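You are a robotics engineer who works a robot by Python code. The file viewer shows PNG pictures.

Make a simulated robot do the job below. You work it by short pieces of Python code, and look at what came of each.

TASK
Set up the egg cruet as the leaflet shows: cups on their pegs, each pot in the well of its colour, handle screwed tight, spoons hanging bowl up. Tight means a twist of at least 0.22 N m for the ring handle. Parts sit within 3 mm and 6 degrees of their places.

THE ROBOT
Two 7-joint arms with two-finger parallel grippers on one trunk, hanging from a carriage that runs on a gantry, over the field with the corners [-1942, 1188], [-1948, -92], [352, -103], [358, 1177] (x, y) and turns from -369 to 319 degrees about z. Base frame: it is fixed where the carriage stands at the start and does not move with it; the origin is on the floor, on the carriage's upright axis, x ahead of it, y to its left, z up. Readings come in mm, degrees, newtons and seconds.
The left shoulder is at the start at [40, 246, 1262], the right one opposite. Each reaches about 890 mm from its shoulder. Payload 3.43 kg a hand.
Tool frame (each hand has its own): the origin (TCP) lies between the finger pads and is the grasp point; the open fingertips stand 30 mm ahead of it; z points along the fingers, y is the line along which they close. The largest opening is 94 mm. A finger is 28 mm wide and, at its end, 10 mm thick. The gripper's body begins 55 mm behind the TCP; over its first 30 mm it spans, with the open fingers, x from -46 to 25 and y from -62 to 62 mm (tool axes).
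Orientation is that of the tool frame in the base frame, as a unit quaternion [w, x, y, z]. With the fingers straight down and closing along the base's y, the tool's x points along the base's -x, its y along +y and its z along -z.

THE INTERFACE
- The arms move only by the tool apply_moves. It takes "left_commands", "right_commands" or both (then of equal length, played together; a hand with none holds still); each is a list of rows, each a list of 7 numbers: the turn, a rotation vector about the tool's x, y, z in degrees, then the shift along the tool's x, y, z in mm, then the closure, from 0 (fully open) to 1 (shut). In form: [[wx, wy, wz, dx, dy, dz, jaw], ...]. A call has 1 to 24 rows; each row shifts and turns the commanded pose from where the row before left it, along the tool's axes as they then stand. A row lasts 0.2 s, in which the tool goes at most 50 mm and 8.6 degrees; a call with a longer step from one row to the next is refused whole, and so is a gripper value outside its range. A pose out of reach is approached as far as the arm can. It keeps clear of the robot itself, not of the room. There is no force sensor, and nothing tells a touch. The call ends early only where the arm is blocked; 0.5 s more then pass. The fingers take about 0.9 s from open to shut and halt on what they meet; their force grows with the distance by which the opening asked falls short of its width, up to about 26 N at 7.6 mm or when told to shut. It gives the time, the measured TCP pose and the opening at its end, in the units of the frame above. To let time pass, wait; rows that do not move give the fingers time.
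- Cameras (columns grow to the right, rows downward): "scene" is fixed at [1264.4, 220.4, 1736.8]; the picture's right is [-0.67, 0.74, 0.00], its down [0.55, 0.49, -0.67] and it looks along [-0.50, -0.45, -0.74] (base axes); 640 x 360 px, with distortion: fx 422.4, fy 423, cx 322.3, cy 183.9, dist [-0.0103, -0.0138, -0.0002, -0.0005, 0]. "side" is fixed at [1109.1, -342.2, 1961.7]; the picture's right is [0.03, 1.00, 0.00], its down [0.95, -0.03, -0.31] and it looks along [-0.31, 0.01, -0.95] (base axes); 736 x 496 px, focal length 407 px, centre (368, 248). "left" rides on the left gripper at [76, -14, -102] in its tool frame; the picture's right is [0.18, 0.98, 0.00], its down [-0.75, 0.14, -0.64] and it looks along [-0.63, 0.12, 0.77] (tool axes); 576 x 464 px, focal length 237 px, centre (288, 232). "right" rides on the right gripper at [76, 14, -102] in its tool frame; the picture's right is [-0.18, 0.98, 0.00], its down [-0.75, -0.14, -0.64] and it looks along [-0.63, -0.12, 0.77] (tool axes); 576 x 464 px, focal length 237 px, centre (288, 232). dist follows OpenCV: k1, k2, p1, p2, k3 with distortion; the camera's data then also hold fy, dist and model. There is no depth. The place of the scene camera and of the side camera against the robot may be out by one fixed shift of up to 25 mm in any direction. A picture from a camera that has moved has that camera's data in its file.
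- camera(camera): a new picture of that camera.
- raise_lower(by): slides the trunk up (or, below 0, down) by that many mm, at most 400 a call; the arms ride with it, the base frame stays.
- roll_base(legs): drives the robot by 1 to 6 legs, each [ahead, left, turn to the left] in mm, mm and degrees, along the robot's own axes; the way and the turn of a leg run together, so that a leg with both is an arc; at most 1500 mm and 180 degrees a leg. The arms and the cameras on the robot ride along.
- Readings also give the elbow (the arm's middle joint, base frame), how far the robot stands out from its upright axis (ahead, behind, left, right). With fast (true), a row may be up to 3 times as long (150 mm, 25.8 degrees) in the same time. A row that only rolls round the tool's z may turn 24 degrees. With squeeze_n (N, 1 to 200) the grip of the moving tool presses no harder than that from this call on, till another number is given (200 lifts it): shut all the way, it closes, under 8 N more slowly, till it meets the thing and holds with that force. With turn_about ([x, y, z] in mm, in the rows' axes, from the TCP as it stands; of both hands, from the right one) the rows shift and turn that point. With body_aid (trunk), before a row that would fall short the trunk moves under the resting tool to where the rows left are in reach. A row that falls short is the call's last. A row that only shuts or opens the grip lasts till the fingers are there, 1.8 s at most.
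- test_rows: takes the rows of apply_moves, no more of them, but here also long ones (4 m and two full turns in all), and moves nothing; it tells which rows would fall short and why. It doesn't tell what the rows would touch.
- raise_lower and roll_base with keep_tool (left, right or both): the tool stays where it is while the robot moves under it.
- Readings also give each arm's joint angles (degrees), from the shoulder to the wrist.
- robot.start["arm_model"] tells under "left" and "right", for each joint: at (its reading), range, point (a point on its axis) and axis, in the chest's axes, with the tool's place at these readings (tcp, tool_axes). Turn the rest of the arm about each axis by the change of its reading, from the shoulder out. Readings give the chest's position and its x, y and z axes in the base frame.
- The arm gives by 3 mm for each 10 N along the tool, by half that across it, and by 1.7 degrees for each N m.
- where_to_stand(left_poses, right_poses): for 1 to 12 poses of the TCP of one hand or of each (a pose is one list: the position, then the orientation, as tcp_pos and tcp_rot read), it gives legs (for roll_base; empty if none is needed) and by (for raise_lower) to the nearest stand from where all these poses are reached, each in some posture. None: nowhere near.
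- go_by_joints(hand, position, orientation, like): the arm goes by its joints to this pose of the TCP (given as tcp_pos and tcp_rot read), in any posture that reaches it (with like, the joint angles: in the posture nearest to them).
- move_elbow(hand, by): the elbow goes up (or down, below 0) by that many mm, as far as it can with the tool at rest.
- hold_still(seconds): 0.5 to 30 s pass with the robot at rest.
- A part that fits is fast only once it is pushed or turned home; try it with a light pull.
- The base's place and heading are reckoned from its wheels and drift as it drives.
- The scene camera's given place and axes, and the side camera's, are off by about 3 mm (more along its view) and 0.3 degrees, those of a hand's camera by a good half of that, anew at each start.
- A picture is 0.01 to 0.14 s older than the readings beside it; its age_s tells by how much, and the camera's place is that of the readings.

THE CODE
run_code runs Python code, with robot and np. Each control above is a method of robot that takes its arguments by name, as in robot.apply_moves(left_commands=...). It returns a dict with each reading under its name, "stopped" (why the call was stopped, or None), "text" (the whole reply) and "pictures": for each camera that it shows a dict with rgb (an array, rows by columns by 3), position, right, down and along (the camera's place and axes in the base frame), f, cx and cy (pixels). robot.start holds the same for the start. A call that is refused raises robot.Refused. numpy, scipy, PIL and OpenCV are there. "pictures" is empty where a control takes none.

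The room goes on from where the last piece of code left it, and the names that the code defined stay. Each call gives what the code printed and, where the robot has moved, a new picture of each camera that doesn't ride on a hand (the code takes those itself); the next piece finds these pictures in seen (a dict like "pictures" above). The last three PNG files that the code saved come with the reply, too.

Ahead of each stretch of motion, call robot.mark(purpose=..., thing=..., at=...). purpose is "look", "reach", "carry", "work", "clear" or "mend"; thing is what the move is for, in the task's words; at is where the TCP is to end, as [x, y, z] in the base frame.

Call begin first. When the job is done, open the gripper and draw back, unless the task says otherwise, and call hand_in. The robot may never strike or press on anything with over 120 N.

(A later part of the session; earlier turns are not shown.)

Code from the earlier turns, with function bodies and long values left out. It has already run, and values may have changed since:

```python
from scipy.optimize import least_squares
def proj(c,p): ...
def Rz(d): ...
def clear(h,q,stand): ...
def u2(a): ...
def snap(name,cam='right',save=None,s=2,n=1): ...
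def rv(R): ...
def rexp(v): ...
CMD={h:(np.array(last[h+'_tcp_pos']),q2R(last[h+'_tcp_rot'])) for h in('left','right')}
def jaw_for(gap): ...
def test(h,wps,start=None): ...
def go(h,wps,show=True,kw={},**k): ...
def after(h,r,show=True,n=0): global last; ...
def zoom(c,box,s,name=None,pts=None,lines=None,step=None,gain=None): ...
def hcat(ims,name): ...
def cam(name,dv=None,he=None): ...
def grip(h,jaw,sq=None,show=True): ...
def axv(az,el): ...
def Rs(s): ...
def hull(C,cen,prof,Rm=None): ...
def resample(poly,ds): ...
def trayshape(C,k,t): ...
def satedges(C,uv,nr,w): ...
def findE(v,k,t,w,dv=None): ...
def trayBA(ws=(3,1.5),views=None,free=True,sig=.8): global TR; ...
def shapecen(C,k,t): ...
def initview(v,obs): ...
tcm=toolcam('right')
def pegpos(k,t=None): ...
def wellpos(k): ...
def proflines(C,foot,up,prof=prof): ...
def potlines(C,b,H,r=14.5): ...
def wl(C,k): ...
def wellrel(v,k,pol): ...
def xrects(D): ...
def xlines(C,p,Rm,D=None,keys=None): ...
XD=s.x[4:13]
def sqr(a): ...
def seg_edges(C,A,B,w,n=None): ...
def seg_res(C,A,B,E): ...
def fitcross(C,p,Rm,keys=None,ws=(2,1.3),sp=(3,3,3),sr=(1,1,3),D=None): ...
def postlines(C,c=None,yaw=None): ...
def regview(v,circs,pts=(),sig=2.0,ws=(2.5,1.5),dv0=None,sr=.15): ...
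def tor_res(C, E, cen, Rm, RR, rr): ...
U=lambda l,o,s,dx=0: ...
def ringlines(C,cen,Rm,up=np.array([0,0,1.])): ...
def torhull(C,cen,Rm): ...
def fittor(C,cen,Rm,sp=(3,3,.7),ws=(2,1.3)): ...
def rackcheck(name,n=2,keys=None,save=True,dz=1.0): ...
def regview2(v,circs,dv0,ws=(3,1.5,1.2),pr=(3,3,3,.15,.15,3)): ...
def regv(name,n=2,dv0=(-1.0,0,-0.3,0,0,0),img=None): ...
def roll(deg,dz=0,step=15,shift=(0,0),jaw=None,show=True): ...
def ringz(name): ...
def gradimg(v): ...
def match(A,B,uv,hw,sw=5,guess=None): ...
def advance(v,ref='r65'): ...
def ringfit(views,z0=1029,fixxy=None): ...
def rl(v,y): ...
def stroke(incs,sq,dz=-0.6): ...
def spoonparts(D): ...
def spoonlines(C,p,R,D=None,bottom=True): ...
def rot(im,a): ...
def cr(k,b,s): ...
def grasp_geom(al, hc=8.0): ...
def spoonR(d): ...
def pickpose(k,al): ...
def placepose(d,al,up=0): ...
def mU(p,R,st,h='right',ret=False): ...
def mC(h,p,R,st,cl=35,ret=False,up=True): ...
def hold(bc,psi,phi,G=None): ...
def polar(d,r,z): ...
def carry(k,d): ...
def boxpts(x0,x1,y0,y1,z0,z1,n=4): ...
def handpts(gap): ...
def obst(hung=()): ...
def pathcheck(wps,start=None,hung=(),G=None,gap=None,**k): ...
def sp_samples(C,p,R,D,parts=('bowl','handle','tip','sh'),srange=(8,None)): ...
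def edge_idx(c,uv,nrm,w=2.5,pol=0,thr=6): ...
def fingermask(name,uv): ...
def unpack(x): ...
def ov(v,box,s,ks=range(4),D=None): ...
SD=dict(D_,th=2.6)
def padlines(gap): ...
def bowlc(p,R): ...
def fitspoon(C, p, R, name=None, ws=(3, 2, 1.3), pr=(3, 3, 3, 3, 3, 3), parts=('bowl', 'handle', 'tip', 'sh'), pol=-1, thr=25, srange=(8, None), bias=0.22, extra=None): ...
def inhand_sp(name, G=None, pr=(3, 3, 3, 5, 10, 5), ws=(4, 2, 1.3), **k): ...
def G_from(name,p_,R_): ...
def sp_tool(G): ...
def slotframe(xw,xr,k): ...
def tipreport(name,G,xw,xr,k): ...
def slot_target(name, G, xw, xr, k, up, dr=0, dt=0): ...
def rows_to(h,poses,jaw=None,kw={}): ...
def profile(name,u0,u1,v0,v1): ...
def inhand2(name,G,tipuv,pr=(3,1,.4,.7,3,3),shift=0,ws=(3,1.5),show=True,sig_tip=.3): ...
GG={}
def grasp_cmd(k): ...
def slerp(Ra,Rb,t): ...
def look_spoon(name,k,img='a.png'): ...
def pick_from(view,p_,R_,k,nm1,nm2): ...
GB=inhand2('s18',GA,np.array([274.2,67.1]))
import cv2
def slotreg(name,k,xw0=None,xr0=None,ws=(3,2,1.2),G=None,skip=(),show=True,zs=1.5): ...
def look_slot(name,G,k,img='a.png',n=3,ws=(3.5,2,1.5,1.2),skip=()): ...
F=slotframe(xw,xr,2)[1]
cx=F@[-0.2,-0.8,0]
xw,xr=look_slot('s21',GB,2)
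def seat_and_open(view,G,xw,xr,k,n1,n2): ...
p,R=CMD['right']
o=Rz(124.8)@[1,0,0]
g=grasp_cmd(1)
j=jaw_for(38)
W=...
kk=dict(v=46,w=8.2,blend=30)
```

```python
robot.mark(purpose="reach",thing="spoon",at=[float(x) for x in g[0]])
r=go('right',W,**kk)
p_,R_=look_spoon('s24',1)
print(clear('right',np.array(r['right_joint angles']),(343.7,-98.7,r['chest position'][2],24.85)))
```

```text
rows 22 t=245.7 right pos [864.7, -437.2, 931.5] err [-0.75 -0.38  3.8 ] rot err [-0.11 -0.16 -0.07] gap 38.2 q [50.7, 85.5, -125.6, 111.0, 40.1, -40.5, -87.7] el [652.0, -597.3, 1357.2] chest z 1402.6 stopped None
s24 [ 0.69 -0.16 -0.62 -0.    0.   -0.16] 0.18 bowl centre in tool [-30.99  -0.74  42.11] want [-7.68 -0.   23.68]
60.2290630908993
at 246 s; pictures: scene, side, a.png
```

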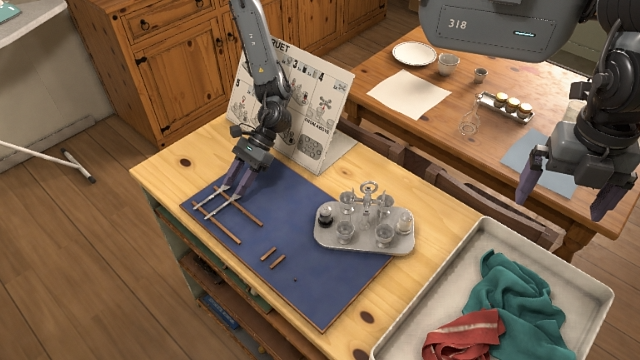

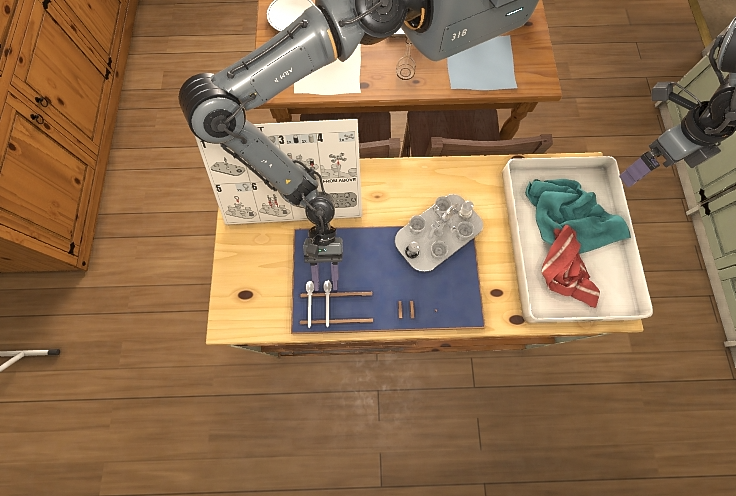

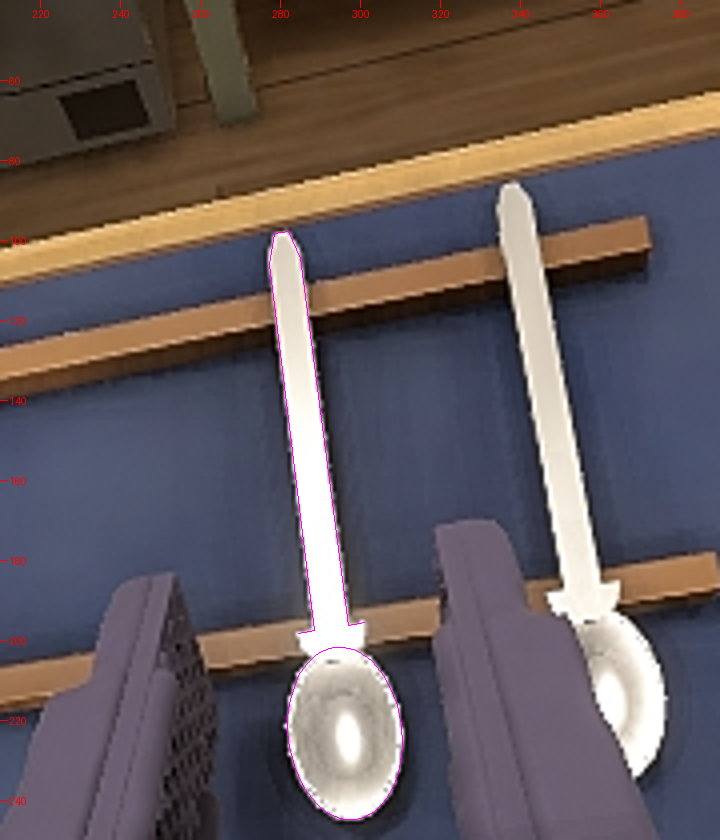

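```python
p_=p_+[0,0,1.0]   # this view's height reads high by about 1.5 mm against the earlier ones: meet it halfway
GA,ok=pick_from('s24',p_,R_,1,'s25','s26')
d=34.8
p,R=CMD['right']
W2=[(p+[0,0,20],R),hold([868,-420,970],2,18,GA),hold([845,-275,1085],18,62,GA),hold([805,-125,1112],31,88,GA),hold(polar(d,37.8,1102),d,90,GA)]
kk=dict(v=44,w=8.0,blend=30)
print(ok,pathcheck(W2,G=GA,gap=21,hung=(-55,125),**kk),test('right',W2+[hold(polar(d,37.8,1050),d,90,GA),hold(polar(d,37.8,1003),d,90,GA)]))
```

```text
off [ 0.6   0.57 -3.74]
rows 4 t=246.8 right pos [864.2, -436.5, 902.6] err [-0.54 -0.42  3.56] rot err [-0.1  -0.05  0.34] gap 38.2 q [47.8, 80.2, -126.4, 105.7, 42.8, -40.8, -85.5] el [669.2, -585.6, 1333.3] chest z 1402.6 stopped None
s25 [ 1.42  0.01 -0.16  0.    0.02 -0.16] 0.18 bowl centre in tool [-6.93 -0.37 24.66] want [-7.68 -0.   23.68]
grasp error (spoon axes) [-1.27 -0.4   0.02]
rows 1 t=247.8 right pos [864.1, -436.2, 902.6] err [-0.64 -0.12  3.56] rot err [-0.07 -0.05 -0.28] gap 20.1 q [47.8, 80.1, -126.3, 105.8, 42.8, -41.4, -85.3] el [667.8, -585.7, 1333.1] chest z 1402.6 stopped None
s26 bowl in tool [-6.61 -0.15 24.8 ] tip [ 62.33   0.35 109.15] rot vs nominal [ 0.19  0.02 -0.27] n {'e': 3, 's': 4, 'b': 9, 'h': 50, 't': 6} med 0.18 sig [0.15 0.13 0.31 0.54 0.17 0.11]
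True (15, {('hand', 'mat'): (3, 0), ('spoon', 'ring'): (33, 14), ('spoon', 'post'): (28, 14), ('spoon', 'rack'): (6, 14), ('spoon', 'sp-55'): (38, 14), ('spoon', 'sp125'): (40, 14), ('spoon', 'mat'): (10, 0)}) every row is in reach
at 248 s; pictures: scene, side, a.png
```

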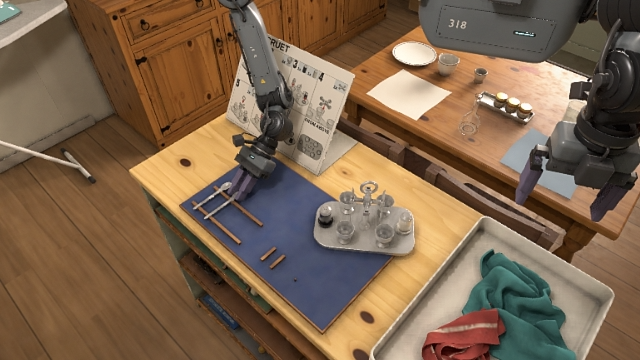

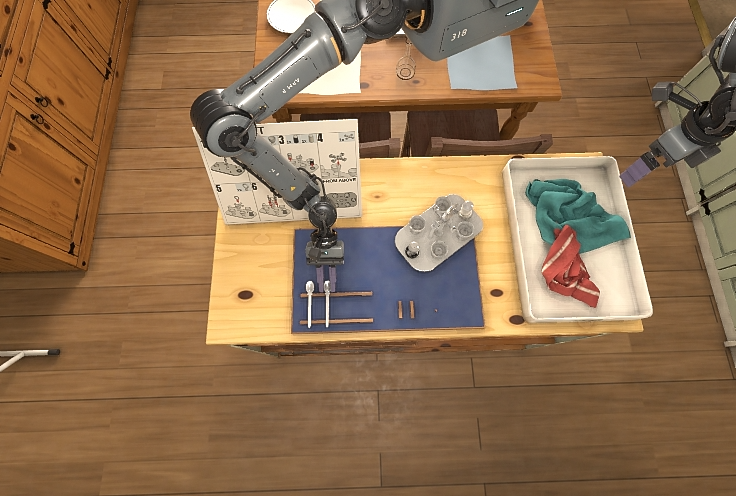

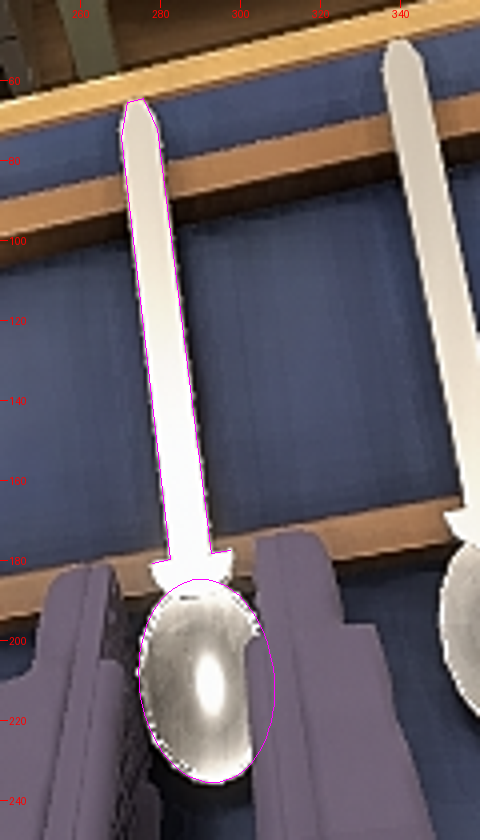

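```python
robot.mark(purpose="carry",thing="spoon",at=[float(x) for x in hold(polar(d,37.3,1006),d,90,GA)[0]])
r=go('right',W2,**kk)
xw,xr=look_slot('s27',GA,1,skip=(0,2));profile('s27',269,281,61,71)
print(proj(tcm,sp_tool(GA)[0]+sp_tool(GA)[1]@[SD['L'],0,0]))
zoom('s27',(200,10,360,150),7,'b.png',lines=xlines(cam('s27'),xw,xr))
```

```text
rows 15 t=251.4 right pos [776.0, -86.7, 1120.3] err [-2.37 -0.14  3.54] rot err [-0.12 -0.22  0.29] gap 20.1 q [110.3, 12.5, -135.8, 90.3, -74.4, 54.3, -39.7] el [800.7, -213.9, 1497.0] chest z 1402.4 stopped None
s27 rack [ 728.46 -121.2   986.14] yaw -55.20 n 20 med 0.20 bias 0.10 sig [1.34 0.82 1.67]
  tip rel slot (radial,tang,up) [ 0.95  0.32 10.78] shoulder [ 0.8   0.55 98.84] twist,pitch,side [-0.13 -0.1  -0.15]
s27 cols [269, 270, 271, 272, 273, 274, 275, 276, 277, 278, 279, 280]
61 132 134 155 155 146 137 143 155 175 120 173 114
62 161 122 102 115 159 154 157 159 143 128 159 158
63 181 255 253 116 157 155 158 139 144 148 144 139
64 172 146 255 110 134 158 138 142 145 146 135 152
65 172 165 255 112 141 153 148 146 146 150 123 159
66 216 111 255 119 138 137 131 138 146 154 128 162
67 182  93 159 125 134 135 133 129 147 136 131 151
68 111 109 131 135 135 135 134 135 135 145 144 142
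69 111 113 136 137 134 134 135 135 134 135 146 129
70 110 125 141 137 135 134 135 134 134 135 140 124
[273.78  65.03]
at 251 s; pictures: scene, side, a.png, b.png
```

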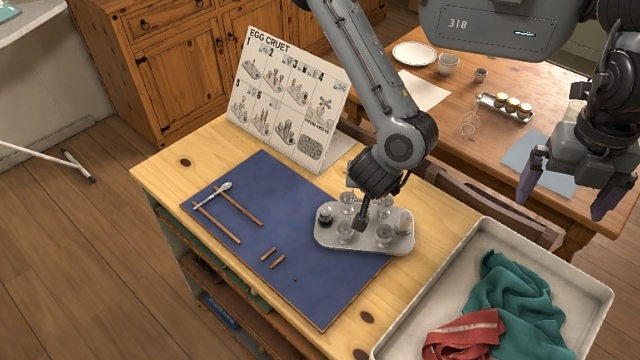

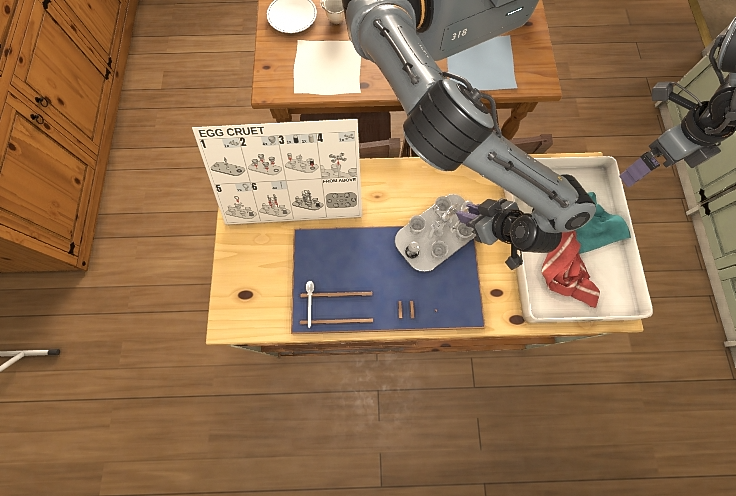

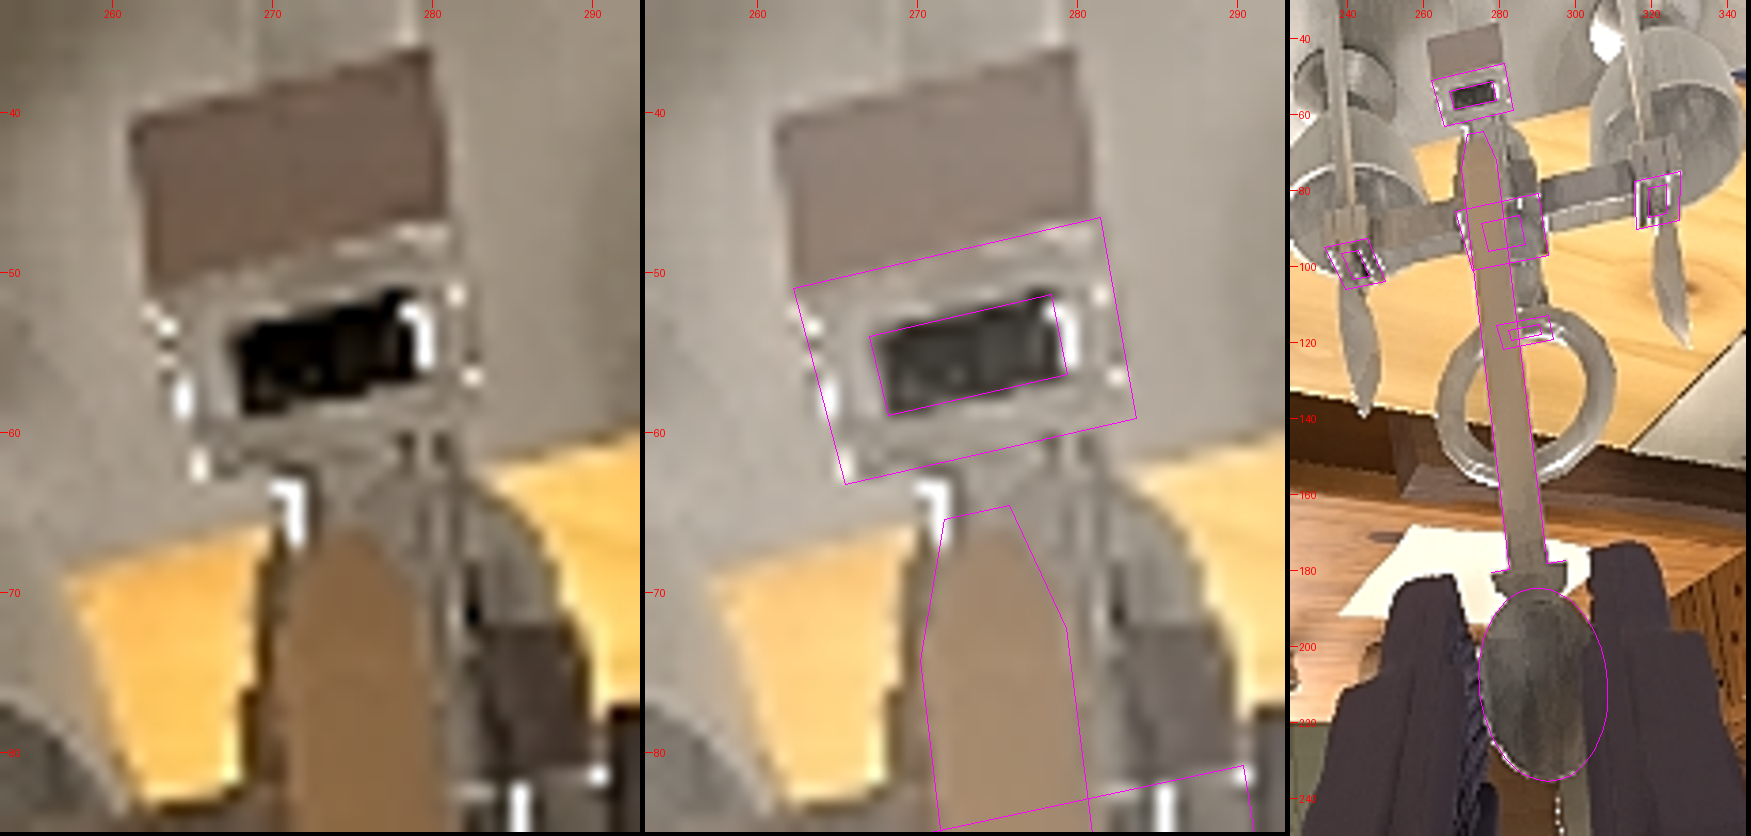

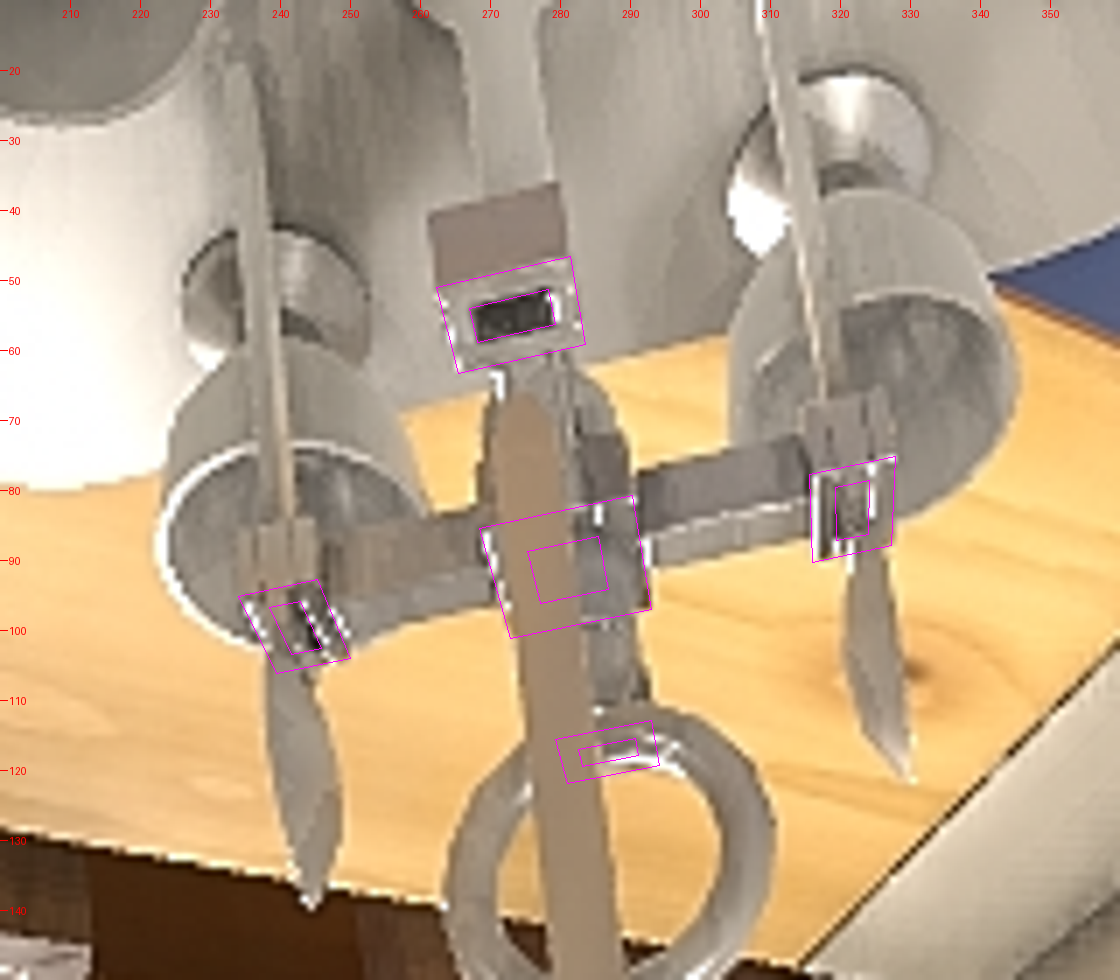

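```python
hcat([zoom('s27',(226,78,258,112),18,gain=1),zoom('s27',(306,60,338,94),18,gain=1)],'a.png')
hcat([zoom('s18',(226,78,258,112),18,gain=1),zoom('s18',(306,60,338,94),18,gain=1)],'b.png')
def rackedges(name,k,xw,xr,G=None,ws=(1.5,1.2),zprior=None,img=None,parts='SVBAT'):
    C=cam(name);a,b,rr,fw,fd,sw,sdp,th,aw=XD;Rk=Rz(90*k);S=[]   # segments in slot-k frame: (A,B,outward,pol,n,label)
    v=xrects(XD)['s0'];c=v.mean(0)
    for A,B in zip(v,np.roll(v,-1,0)): S.append((A,B,(A+B)/2-c,1,7 if np.linalg.norm(A-B)>6 else 3,'S'))
    for sg in(1,-1):
        for e in(1,-1):
            y=sg*rr+e*fd/2
            if e*sg>0: S.append((np.array([fw/2,y,-th]),np.array([fw/2,y,0]),np.array([0,e,0]),0,7,'V'))
            if e*sg>0: S.append((np.array([fw/2,y,0]),np.array([-fw/2,y,0]),np.array([0,e,0]),0,7,'T'))
        S.append((np.array([fw/2,sg*rr-fd/2,-th]),np.array([fw/2,sg*rr+fd/2,-th]),np.array([0,0,-1]),0,7,'B'))
        S.append((np.array([aw/2,sg*12,-th]),np.array([aw/2,sg*29,-th]),np.array([0,0,-1]),0,8,'A'))
    S.append((np.array([rr+fd/2,-fw/2,-th]),np.array([rr+fd/2,fw/2,-th]),np.array([0,0,-1]),0,8,'B'))
    P=[];T=[];N=[];pol=[];lab=[]
    for A,B,n,po,m,l in S:
        if l not in parts: continue
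        for t in np.linspace(.18,.82,m): P.append(A+t*(B-A));T.append((B-A)/np.linalg.norm(B-A));N.append(n/np.linalg.norm(n));pol.append(po);lab.append(l)
    P,T,N=[np.array(x)@Rk.T for x in(P,T,N)];pol=np.array(pol);lab=np.array(lab);y=np.zeros(6)
    def smp(y):
        R=rexp(np.radians(y[3:]))@xr;X=P@R.T+xw+y[:3];uv=proj(C,X);tt=proj(C,X+.2*T@R.T)-uv;nn=proj(C,X+.2*N@R.T)-uv
        n=np.c_[tt[:,1],-tt[:,0]];n/=np.linalg.norm(n,axis=1)[:,None];n*=np.sign((n*nn).sum(1))[:,None];return uv,n
    H=spoonlines(tcm,*sp_tool(G),bottom=False)[1][1:-1].astype(np.float32)
    for w in ws:
        uv,n=smp(y);E1,o1=edge_idx(C,uv,n,w,1,25);E0,o0=edge_idx(C,uv,n,w,0,14);E=np.where(pol[:,None]==1,E1,E0);ok=np.where(pol==1,o1,o0)
        ok&=np.array([cv2.pointPolygonTest(H,(float(a_),float(b_)),True)<-1.3 for a_,b_ in uv])
        def f(y):
            uv,n=smp(y);return np.r_[(((E-uv)*n).sum(1))[ok]/.6,y[:2]/3,(xw[2]+y[2]-985.6)/(zprior or 5),y[3:]/[.1,.1,.3]]
        s=least_squares(f,y,loss='soft_l1',f_scale=.8);y=s.x
    uv,n=smp(y);e=((E-uv)*n).sum(1)
    print(name,'d',y[:3],{l:(int((ok&(lab==l)).sum()),round(float(np.median(e[ok&(lab==l)])),2)) for l in parts if (ok&(lab==l)).any()},'sig',np.sqrt(np.diag(np.linalg.inv(s.jac.T@s.jac)))[:3])
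    return xw+y[:3],rexp(np.radians(y[3:]))@xr
G2B=GB
GB=inhand2('s27',GA,np.array([274.3,66.0]))
for nm,k,G in (('s5',0,GG['s5']),('s6',0,GG['s6']),('s7',0,GG['s7']),('s9',0,GG['s8']),('s18',2,G2B),('s19',2,G2B),('s20',2,G2B),('s27',1,GB)):
    a_,b_=slotreg(nm,k,G=G,ws=(3.5,2,1.5,1.2),show=False,skip=(0,2) if k==1 else ());tipreport(nm,G,a_,b_,k)
    a_,b_=rackedges(nm,k,a_,b_,G);tipreport(nm,G,a_,b_,k)
```

```text
s27 d(axial,side,face,roll,pitch,yaw) [-0.12  0.11  0.02 -0.07  0.41 -0.18] bowl [-6.63 -0.26 24.66] tip [ 61.71   0.58 109.49] n 55
  tip rel slot (radial,tang,up) [ 0.81  0.69 16.03] shoulder [  1.35   0.85 104.09] twist,pitch,side [-1.3   0.36 -0.1 ]
s5 d [ 0.27 -0.27  0.33] {'S': (20, 0.11), 'V': (13, -0.04), 'B': (20, 0.3), 'A': (16, -0.19), 'T': (12, 0.05)} sig [0.27 0.43 0.52]
  tip rel slot (radial,tang,up) [ 0.44  0.61 15.7 ] shoulder [  0.98   0.77 103.75] twist,pitch,side [-1.28  0.36 -0.1 ]
  tip rel slot (radial,tang,up) [-1.73 -0.57  0.81] shoulder [-1.06 -0.1  88.86] twist,pitch,side [ 0.32  0.44 -0.3 ]
s6 d [ 0.29 -0.49  0.54] {'S': (14, 0.01), 'V': (10, 0.19), 'B': (20, 0.11), 'A': (12, -0.14), 'T': (13, -0.01)} sig [0.26 0.41 0.47]
  tip rel slot (radial,tang,up) [-2.3  -0.56  0.26] shoulder [-1.63 -0.1  88.32] twist,pitch,side [ 0.39  0.44 -0.3 ]
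  tip rel slot (radial,tang,up) [-1.3   1.03  0.98] shoulder [ 0.78  2.54 89.01] twist,pitch,side [ 0.13  1.35 -0.98]
s7 d [ 0.17 -0.15  0.14] {'S': (15, 0.1), 'V': (7, 0.19), 'B': (22, 0.2), 'A': (13, -0.3), 'T': (14, -0.2)} sig [0.27 0.44 0.47]
  tip rel slot (radial,tang,up) [-1.51  1.01  0.85] shoulder [ 0.56  2.53 88.87] twist,pitch,side [ 0.06  1.35 -0.98]
  tip rel slot (radial,tang,up) [0.58 0.45 2.84] shoulder [ 0.59  0.48 90.9 ] twist,pitch,side [-0.33  0.01 -0.02]
s9 d [-0.37  0.68 -0.82] {'S': (14, -0.01), 'V': (9, -0.01), 'B': (20, 0.12), 'A': (14, -0.31), 'T': (13, -0.1)} sig [0.25 0.43 0.47]
  tip rel slot (radial,tang,up) [1.34 0.42 3.67] shoulder [ 1.35  0.45 91.72] twist,pitch,side [-0.42  0.01 -0.02]
  tip rel slot (radial,tang,up) [ 0.99  0.86 11.02] shoulder [ 1.77  0.74 99.08] twist,pitch,side [-0.13  0.51  0.08]
s18 d [ 0.11 -0.27 -0.4 ] {'S': (20, 0.2), 'V': (14, 0.05), 'B': (20, 0.2), 'A': (15, -0.22), 'T': (12, -0.08)} sig [0.24 0.38 0.45]
  tip rel slot (radial,tang,up) [ 1.27  0.78 11.42] shoulder [ 2.05  0.66 99.48] twist,pitch,side [-0.12  0.51  0.08]
  tip rel slot (radial,tang,up) [ 1.04 -0.29  2.97] shoulder [ 0.92 -0.54 91.03] twist,pitch,side [-0.05 -0.08  0.16]
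s19 d [ 0.01 -0.07 -0.16] {'S': (13, 0.09), 'V': (14, -0.09), 'B': (20, 0.12), 'A': (15, -0.2), 'T': (12, 0.07)} sig [0.26 0.38 0.44]
  tip rel slot (radial,tang,up) [ 1.1  -0.36  3.13] shoulder [ 0.98 -0.61 91.19] twist,pitch,side [ 0.02 -0.08  0.16]
  tip rel slot (radial,tang,up) [ 0.62  1.08 -2.2 ] shoulder [ 0.65  0.84 85.86] twist,pitch,side [0.03 0.02 0.15]
s20 d [ 0.12 -0.37 -0.49] {'S': (5, 0.12), 'V': (13, -0.05), 'B': (21, 0.2), 'A': (16, -0.2), 'T': (12, 0.03)} sig [0.24 0.38 0.42]
  tip rel slot (radial,tang,up) [ 0.99  1.03 -1.71] shoulder [ 1.02  0.8  86.35] twist,pitch,side [-0.07  0.02  0.15]
  tip rel slot (radial,tang,up) [ 0.25  0.09 10.92] shoulder [ 0.73  0.59 98.97] twist,pitch,side [-0.2   0.31 -0.33]
s27 d [0.8  0.35 0.83] {'S': (20, 0.08), 'V': (13, 0.1), 'B': (19, 0.18), 'A': (15, -0.11), 'T': (12, 0.07)} sig [0.39 0.29 0.49]
  tip rel slot (radial,tang,up) [-0.6   0.24 10.06] shoulder [-0.13  0.74 98.12] twist,pitch,side [-0.17  0.31 -0.33]
at 251 s; pictures: a.png, b.png
```

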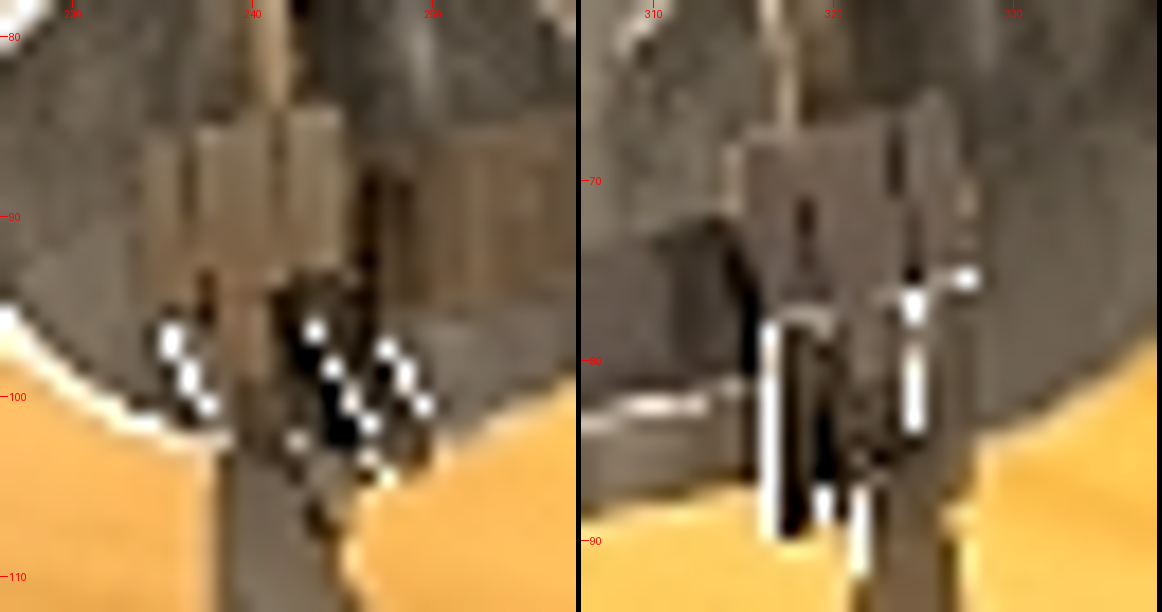

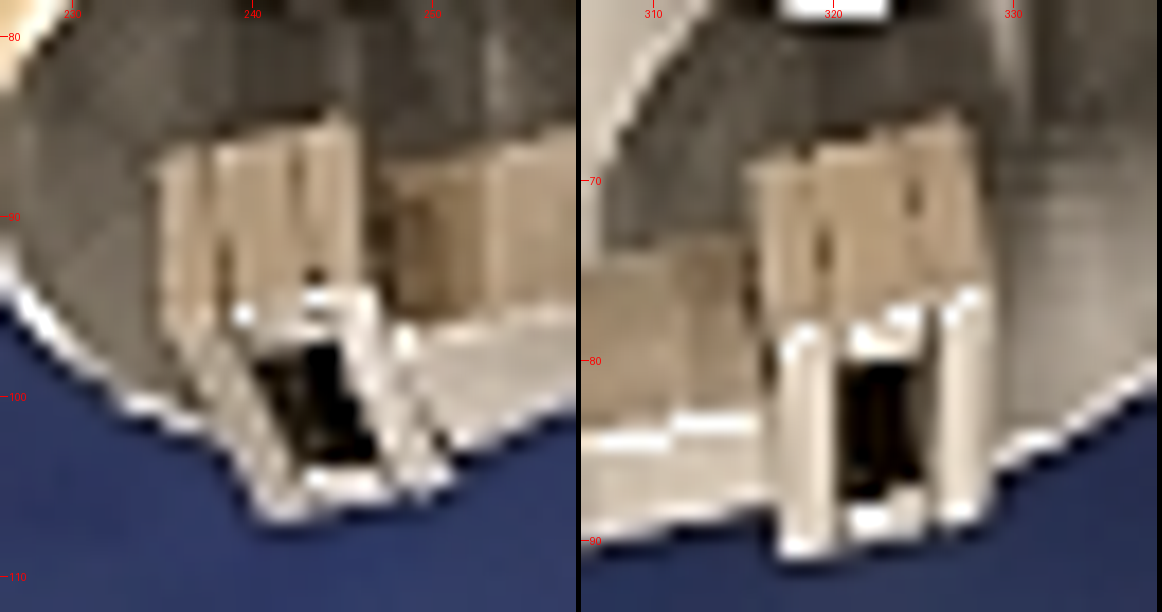

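```python
def reg2(nm,G,k,zp=0.7):
    a_,b_=slotreg(nm,k,G=G,ws=(3.5,2,1.5,1.2),show=False,skip=((k+1)%4,(k+3)%4));a_,b_=rackedges(nm,k,a_,b_,G,zprior=zp,ws=(1.8,1.4,1.2));print('  rack',a_);tipreport(nm,G,a_,b_,k);return a_,b_
def look2(name,G,k,img='a.png',zp=0.7):
    snap(name,'right',n=4);xw,xr=reg2(name,G,k,zp)
    C=cam(name);L=xlines(C,xw,xr)+spoonlines(tcm,*sp_tool(G),bottom=False)
    u,v=proj(C,slotframe(xw,xr,k)[0]).round();b=(u-20,v-22,u+20,v+30)
    if img: hcat([zoom(name,b,16,gain=1),zoom(name,b,16,lines=L),zoom(name,(225,30,345,250),3.8,lines=L)],img)
    return xw,xr
xw,xr=reg2('s27',GB,1)
T=slot_target('s27',GB,xw,xr,1,SD['L']+3.2,dr=0.7)
print(T[0]-CMD['right'][0],np.degrees(rv(T[1]@CMD['right'][1].T)))
r=go('right',[T],v=8)
xw,xr=look2('s28',GB,1);reg2('s28',GB,1,5);
```

```text
s27 d [0.61 0.23 0.6 ] {'S': (20, 0.11), 'V': (13, 0.11), 'B': (19, 0.21), 'A': (15, -0.19), 'T': (13, 0.11)} sig [0.38 0.27 0.48]
  rack [ 729.08 -120.97  986.74]
  tip rel slot (radial,tang,up) [-0.38  0.24 10.3 ] shoulder [ 0.1   0.74 98.35] twist,pitch,side [-0.17  0.31 -0.33]
[ 0.91 -0.59 -6.97] [ 0.44 -0.07 -0.17]
rows 3 t=252.3 right pos [777.1, -88.2, 1112.8] err [-2.18 -1.05  3.02] rot err [ 0.17 -0.19  0.33] gap 20.1 q [109.4, 13.0, -135.7, 90.0, -73.6, 53.4, -39.6] el [803.6, -219.1, 1494.3] chest z 1402.4 stopped None
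s28 d [-0.17 -0.3  -0.38] {'S': (14, -0.01), 'V': (14, 0.05), 'B': (21, 0.18), 'A': (12, -0.32), 'T': (12, -0.16)} sig [0.35 0.23 0.41]
  rack [ 728.56 -121.04  985.78]
  tip rel slot (radial,tang,up) [1.45 0.23 3.04] shoulder [ 1.31  0.   91.1 ] twist,pitch,side [-0.02 -0.09  0.15]
s28 d [-0.11 -0.26 -0.32] {'S': (14, -0.01), 'V': (14, -0.0), 'B': (21, 0.19), 'A': (12, -0.31), 'T': (12, -0.15)} sig [0.41 0.26 0.48]
  rack [ 728.62 -121.    985.84]
  tip rel slot (radial,tang,up) [1.38 0.23 2.98] shoulder [ 1.24 -0.   91.03] twist,pitch,side [-0.02 -0.09  0.15]
at 252 s; pictures: scene, side, a.png
```

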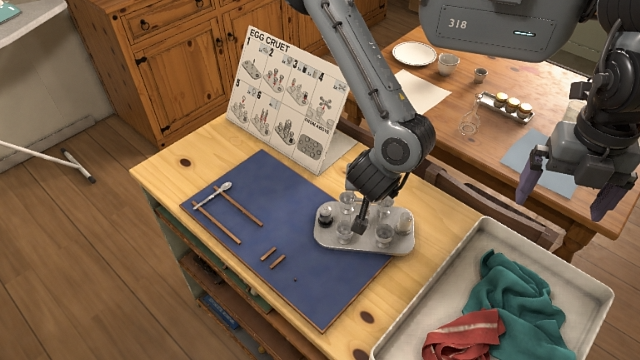

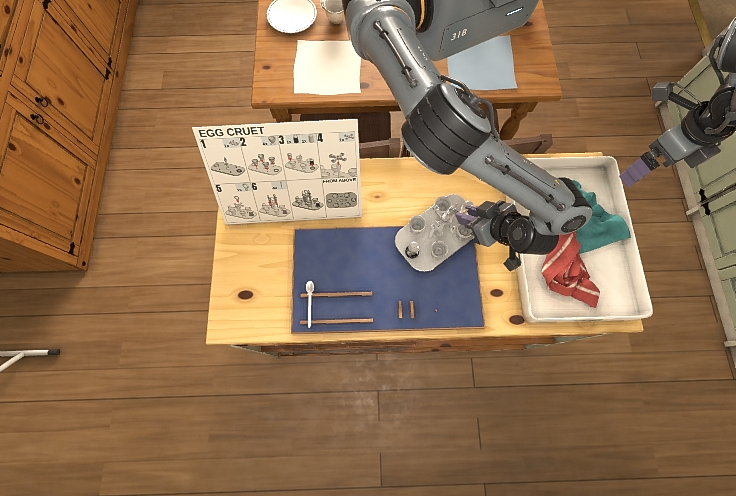

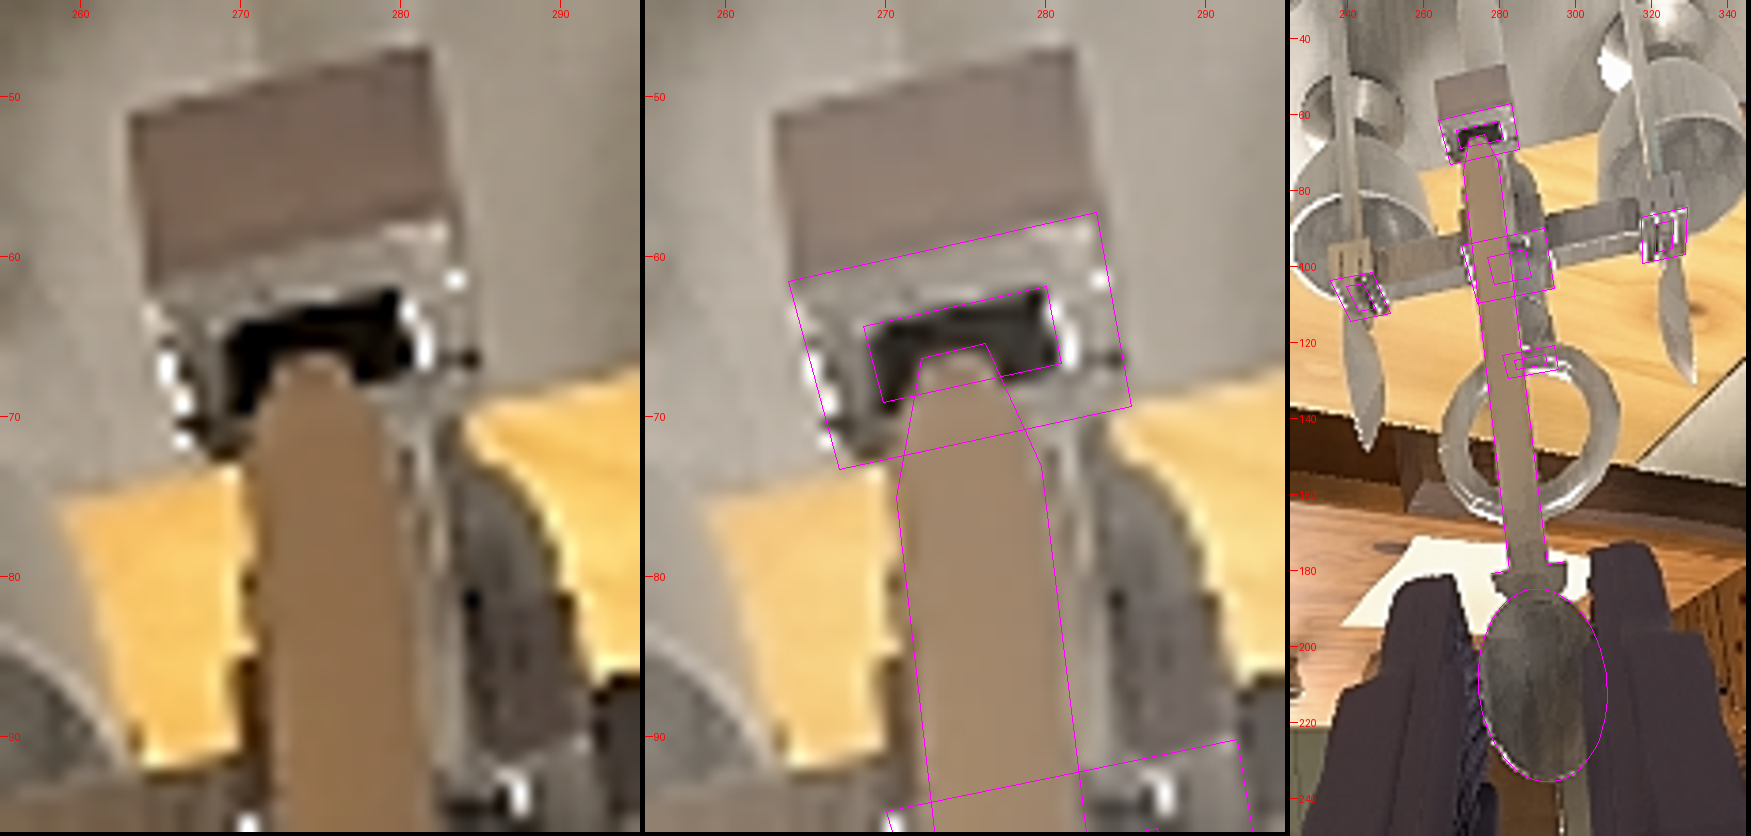

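```python
p,R=CMD['right'];F=slotframe(xw,xr,1)[1];cx=F@[-0.65,-0.2,0]
r=rows_to('right',[(p+cx-[0,0,z],R) for z in (1.5,5.0)])
xw,xr=look2('s29',GB,1)
```

```text
rows 2 t=252.9 right pos [776.2, -88.6, 1107.8] err [-2.66 -0.91  3.02] rot err [ 0.17 -0.19  0.33] gap 20.1 q [108.8, 13.0, -135.8, 89.8, -73.2, 53.0, -39.5] el [801.5, -220.6, 1486.0] chest z 1402.4 stopped None
s29 d [-1.01 -1.13 -1.23] {'S': (6, 0.05), 'V': (13, 0.14), 'B': (19, 0.18), 'A': (15, -0.22), 'T': (11, -0.37)} sig [0.38 0.25 0.42]
  rack [ 727.7  -122.02  985.41]
  tip rel slot (radial,tang,up) [ 1.55  0.25 -1.32] shoulder [ 1.42  0.   86.74] twist,pitch,side [-0.   -0.08  0.16]
at 253 s; pictures: scene, side, a.png
```

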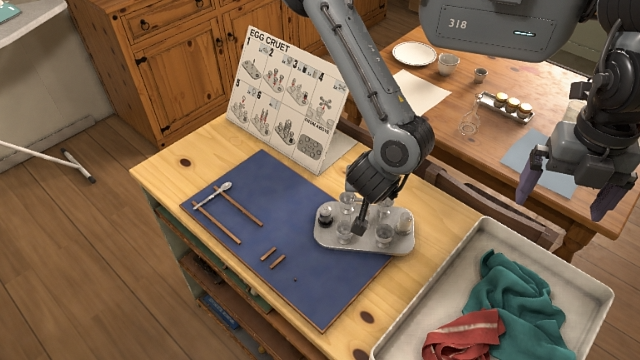

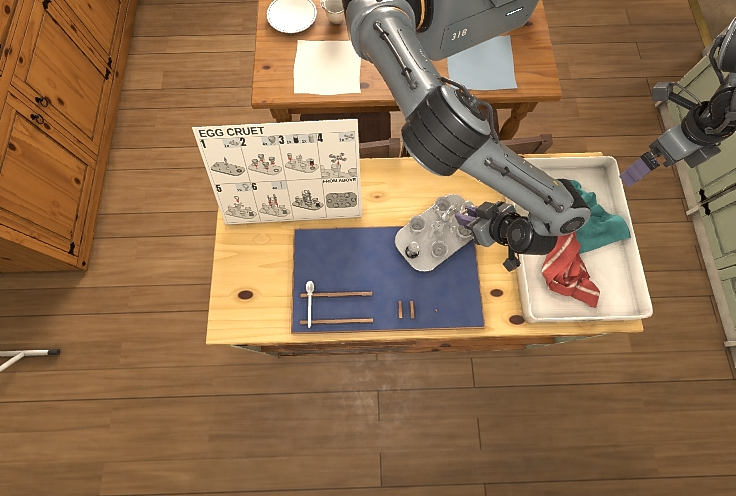

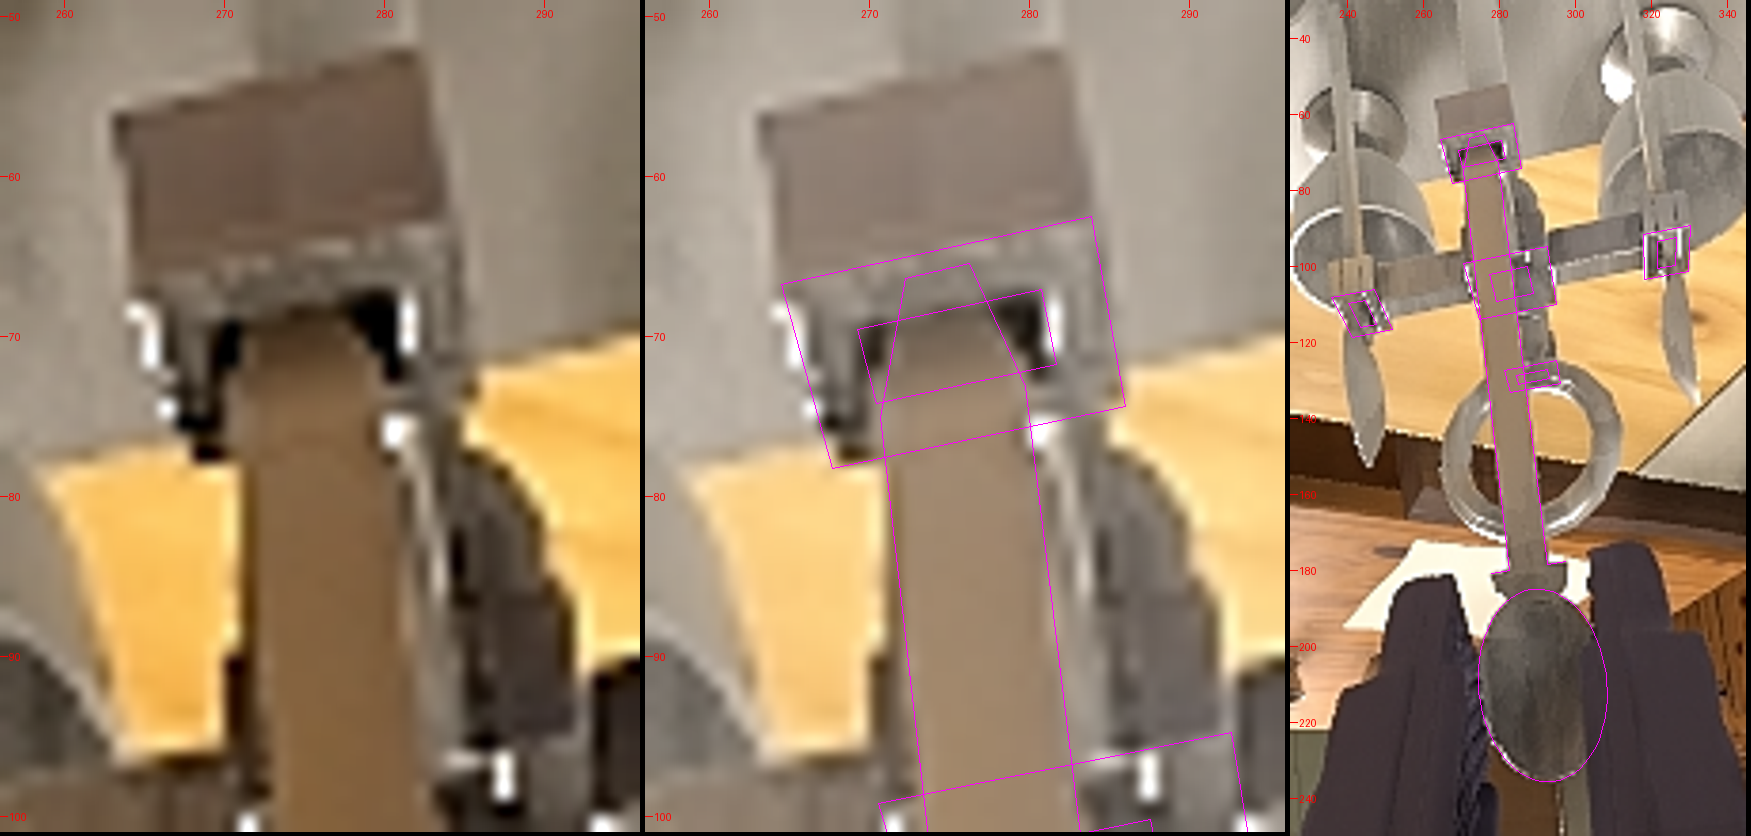

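```python
p,R=CMD['right'];F=slotframe(xw,xr,1)[1];cx=F@[-0.45,-0.1,0]
tt=test('right',[(p+cx-[0,0,z],R) for z in (20,40,60,87)]);print(tt)
if 'every row' in tt:
    r=rows_to('right',[(p+cx-[0,0,z],R) for z in (3,8,17,30,45,59,68,72)])
    xw,xr=look2('s30',GB,1)
```

```text
every row is in reach
rows 8 t=254.9 right pos [777.8, -88.4, 1034.9] err [-0.75 -0.37  2.12] rot err [ 0.17 -0.19  0.33] gap 20.1 q [99.8, 10.7, -137.8, 83.3, -69.1, 48.6, -39.5] el [804.9, -201.3, 1435.6] chest z 1402.4 stopped None
s30 d [-2.4  -1.41 -0.06] {'S': (5, -0.08), 'V': (7, 0.07), 'B': (16, 0.2), 'A': (16, -0.17), 'T': (11, -0.24)} sig [0.61 0.48 0.38]
  rack [ 726.99 -119.08  985.3 ]
  tip rel slot (radial,tang,up) [  1.17  -2.64 -73.93] shoulder [ 1.03 -2.92 14.13] twist,pitch,side [-0.41 -0.09  0.18]
at 255 s; pictures: scene, side, a.png
```

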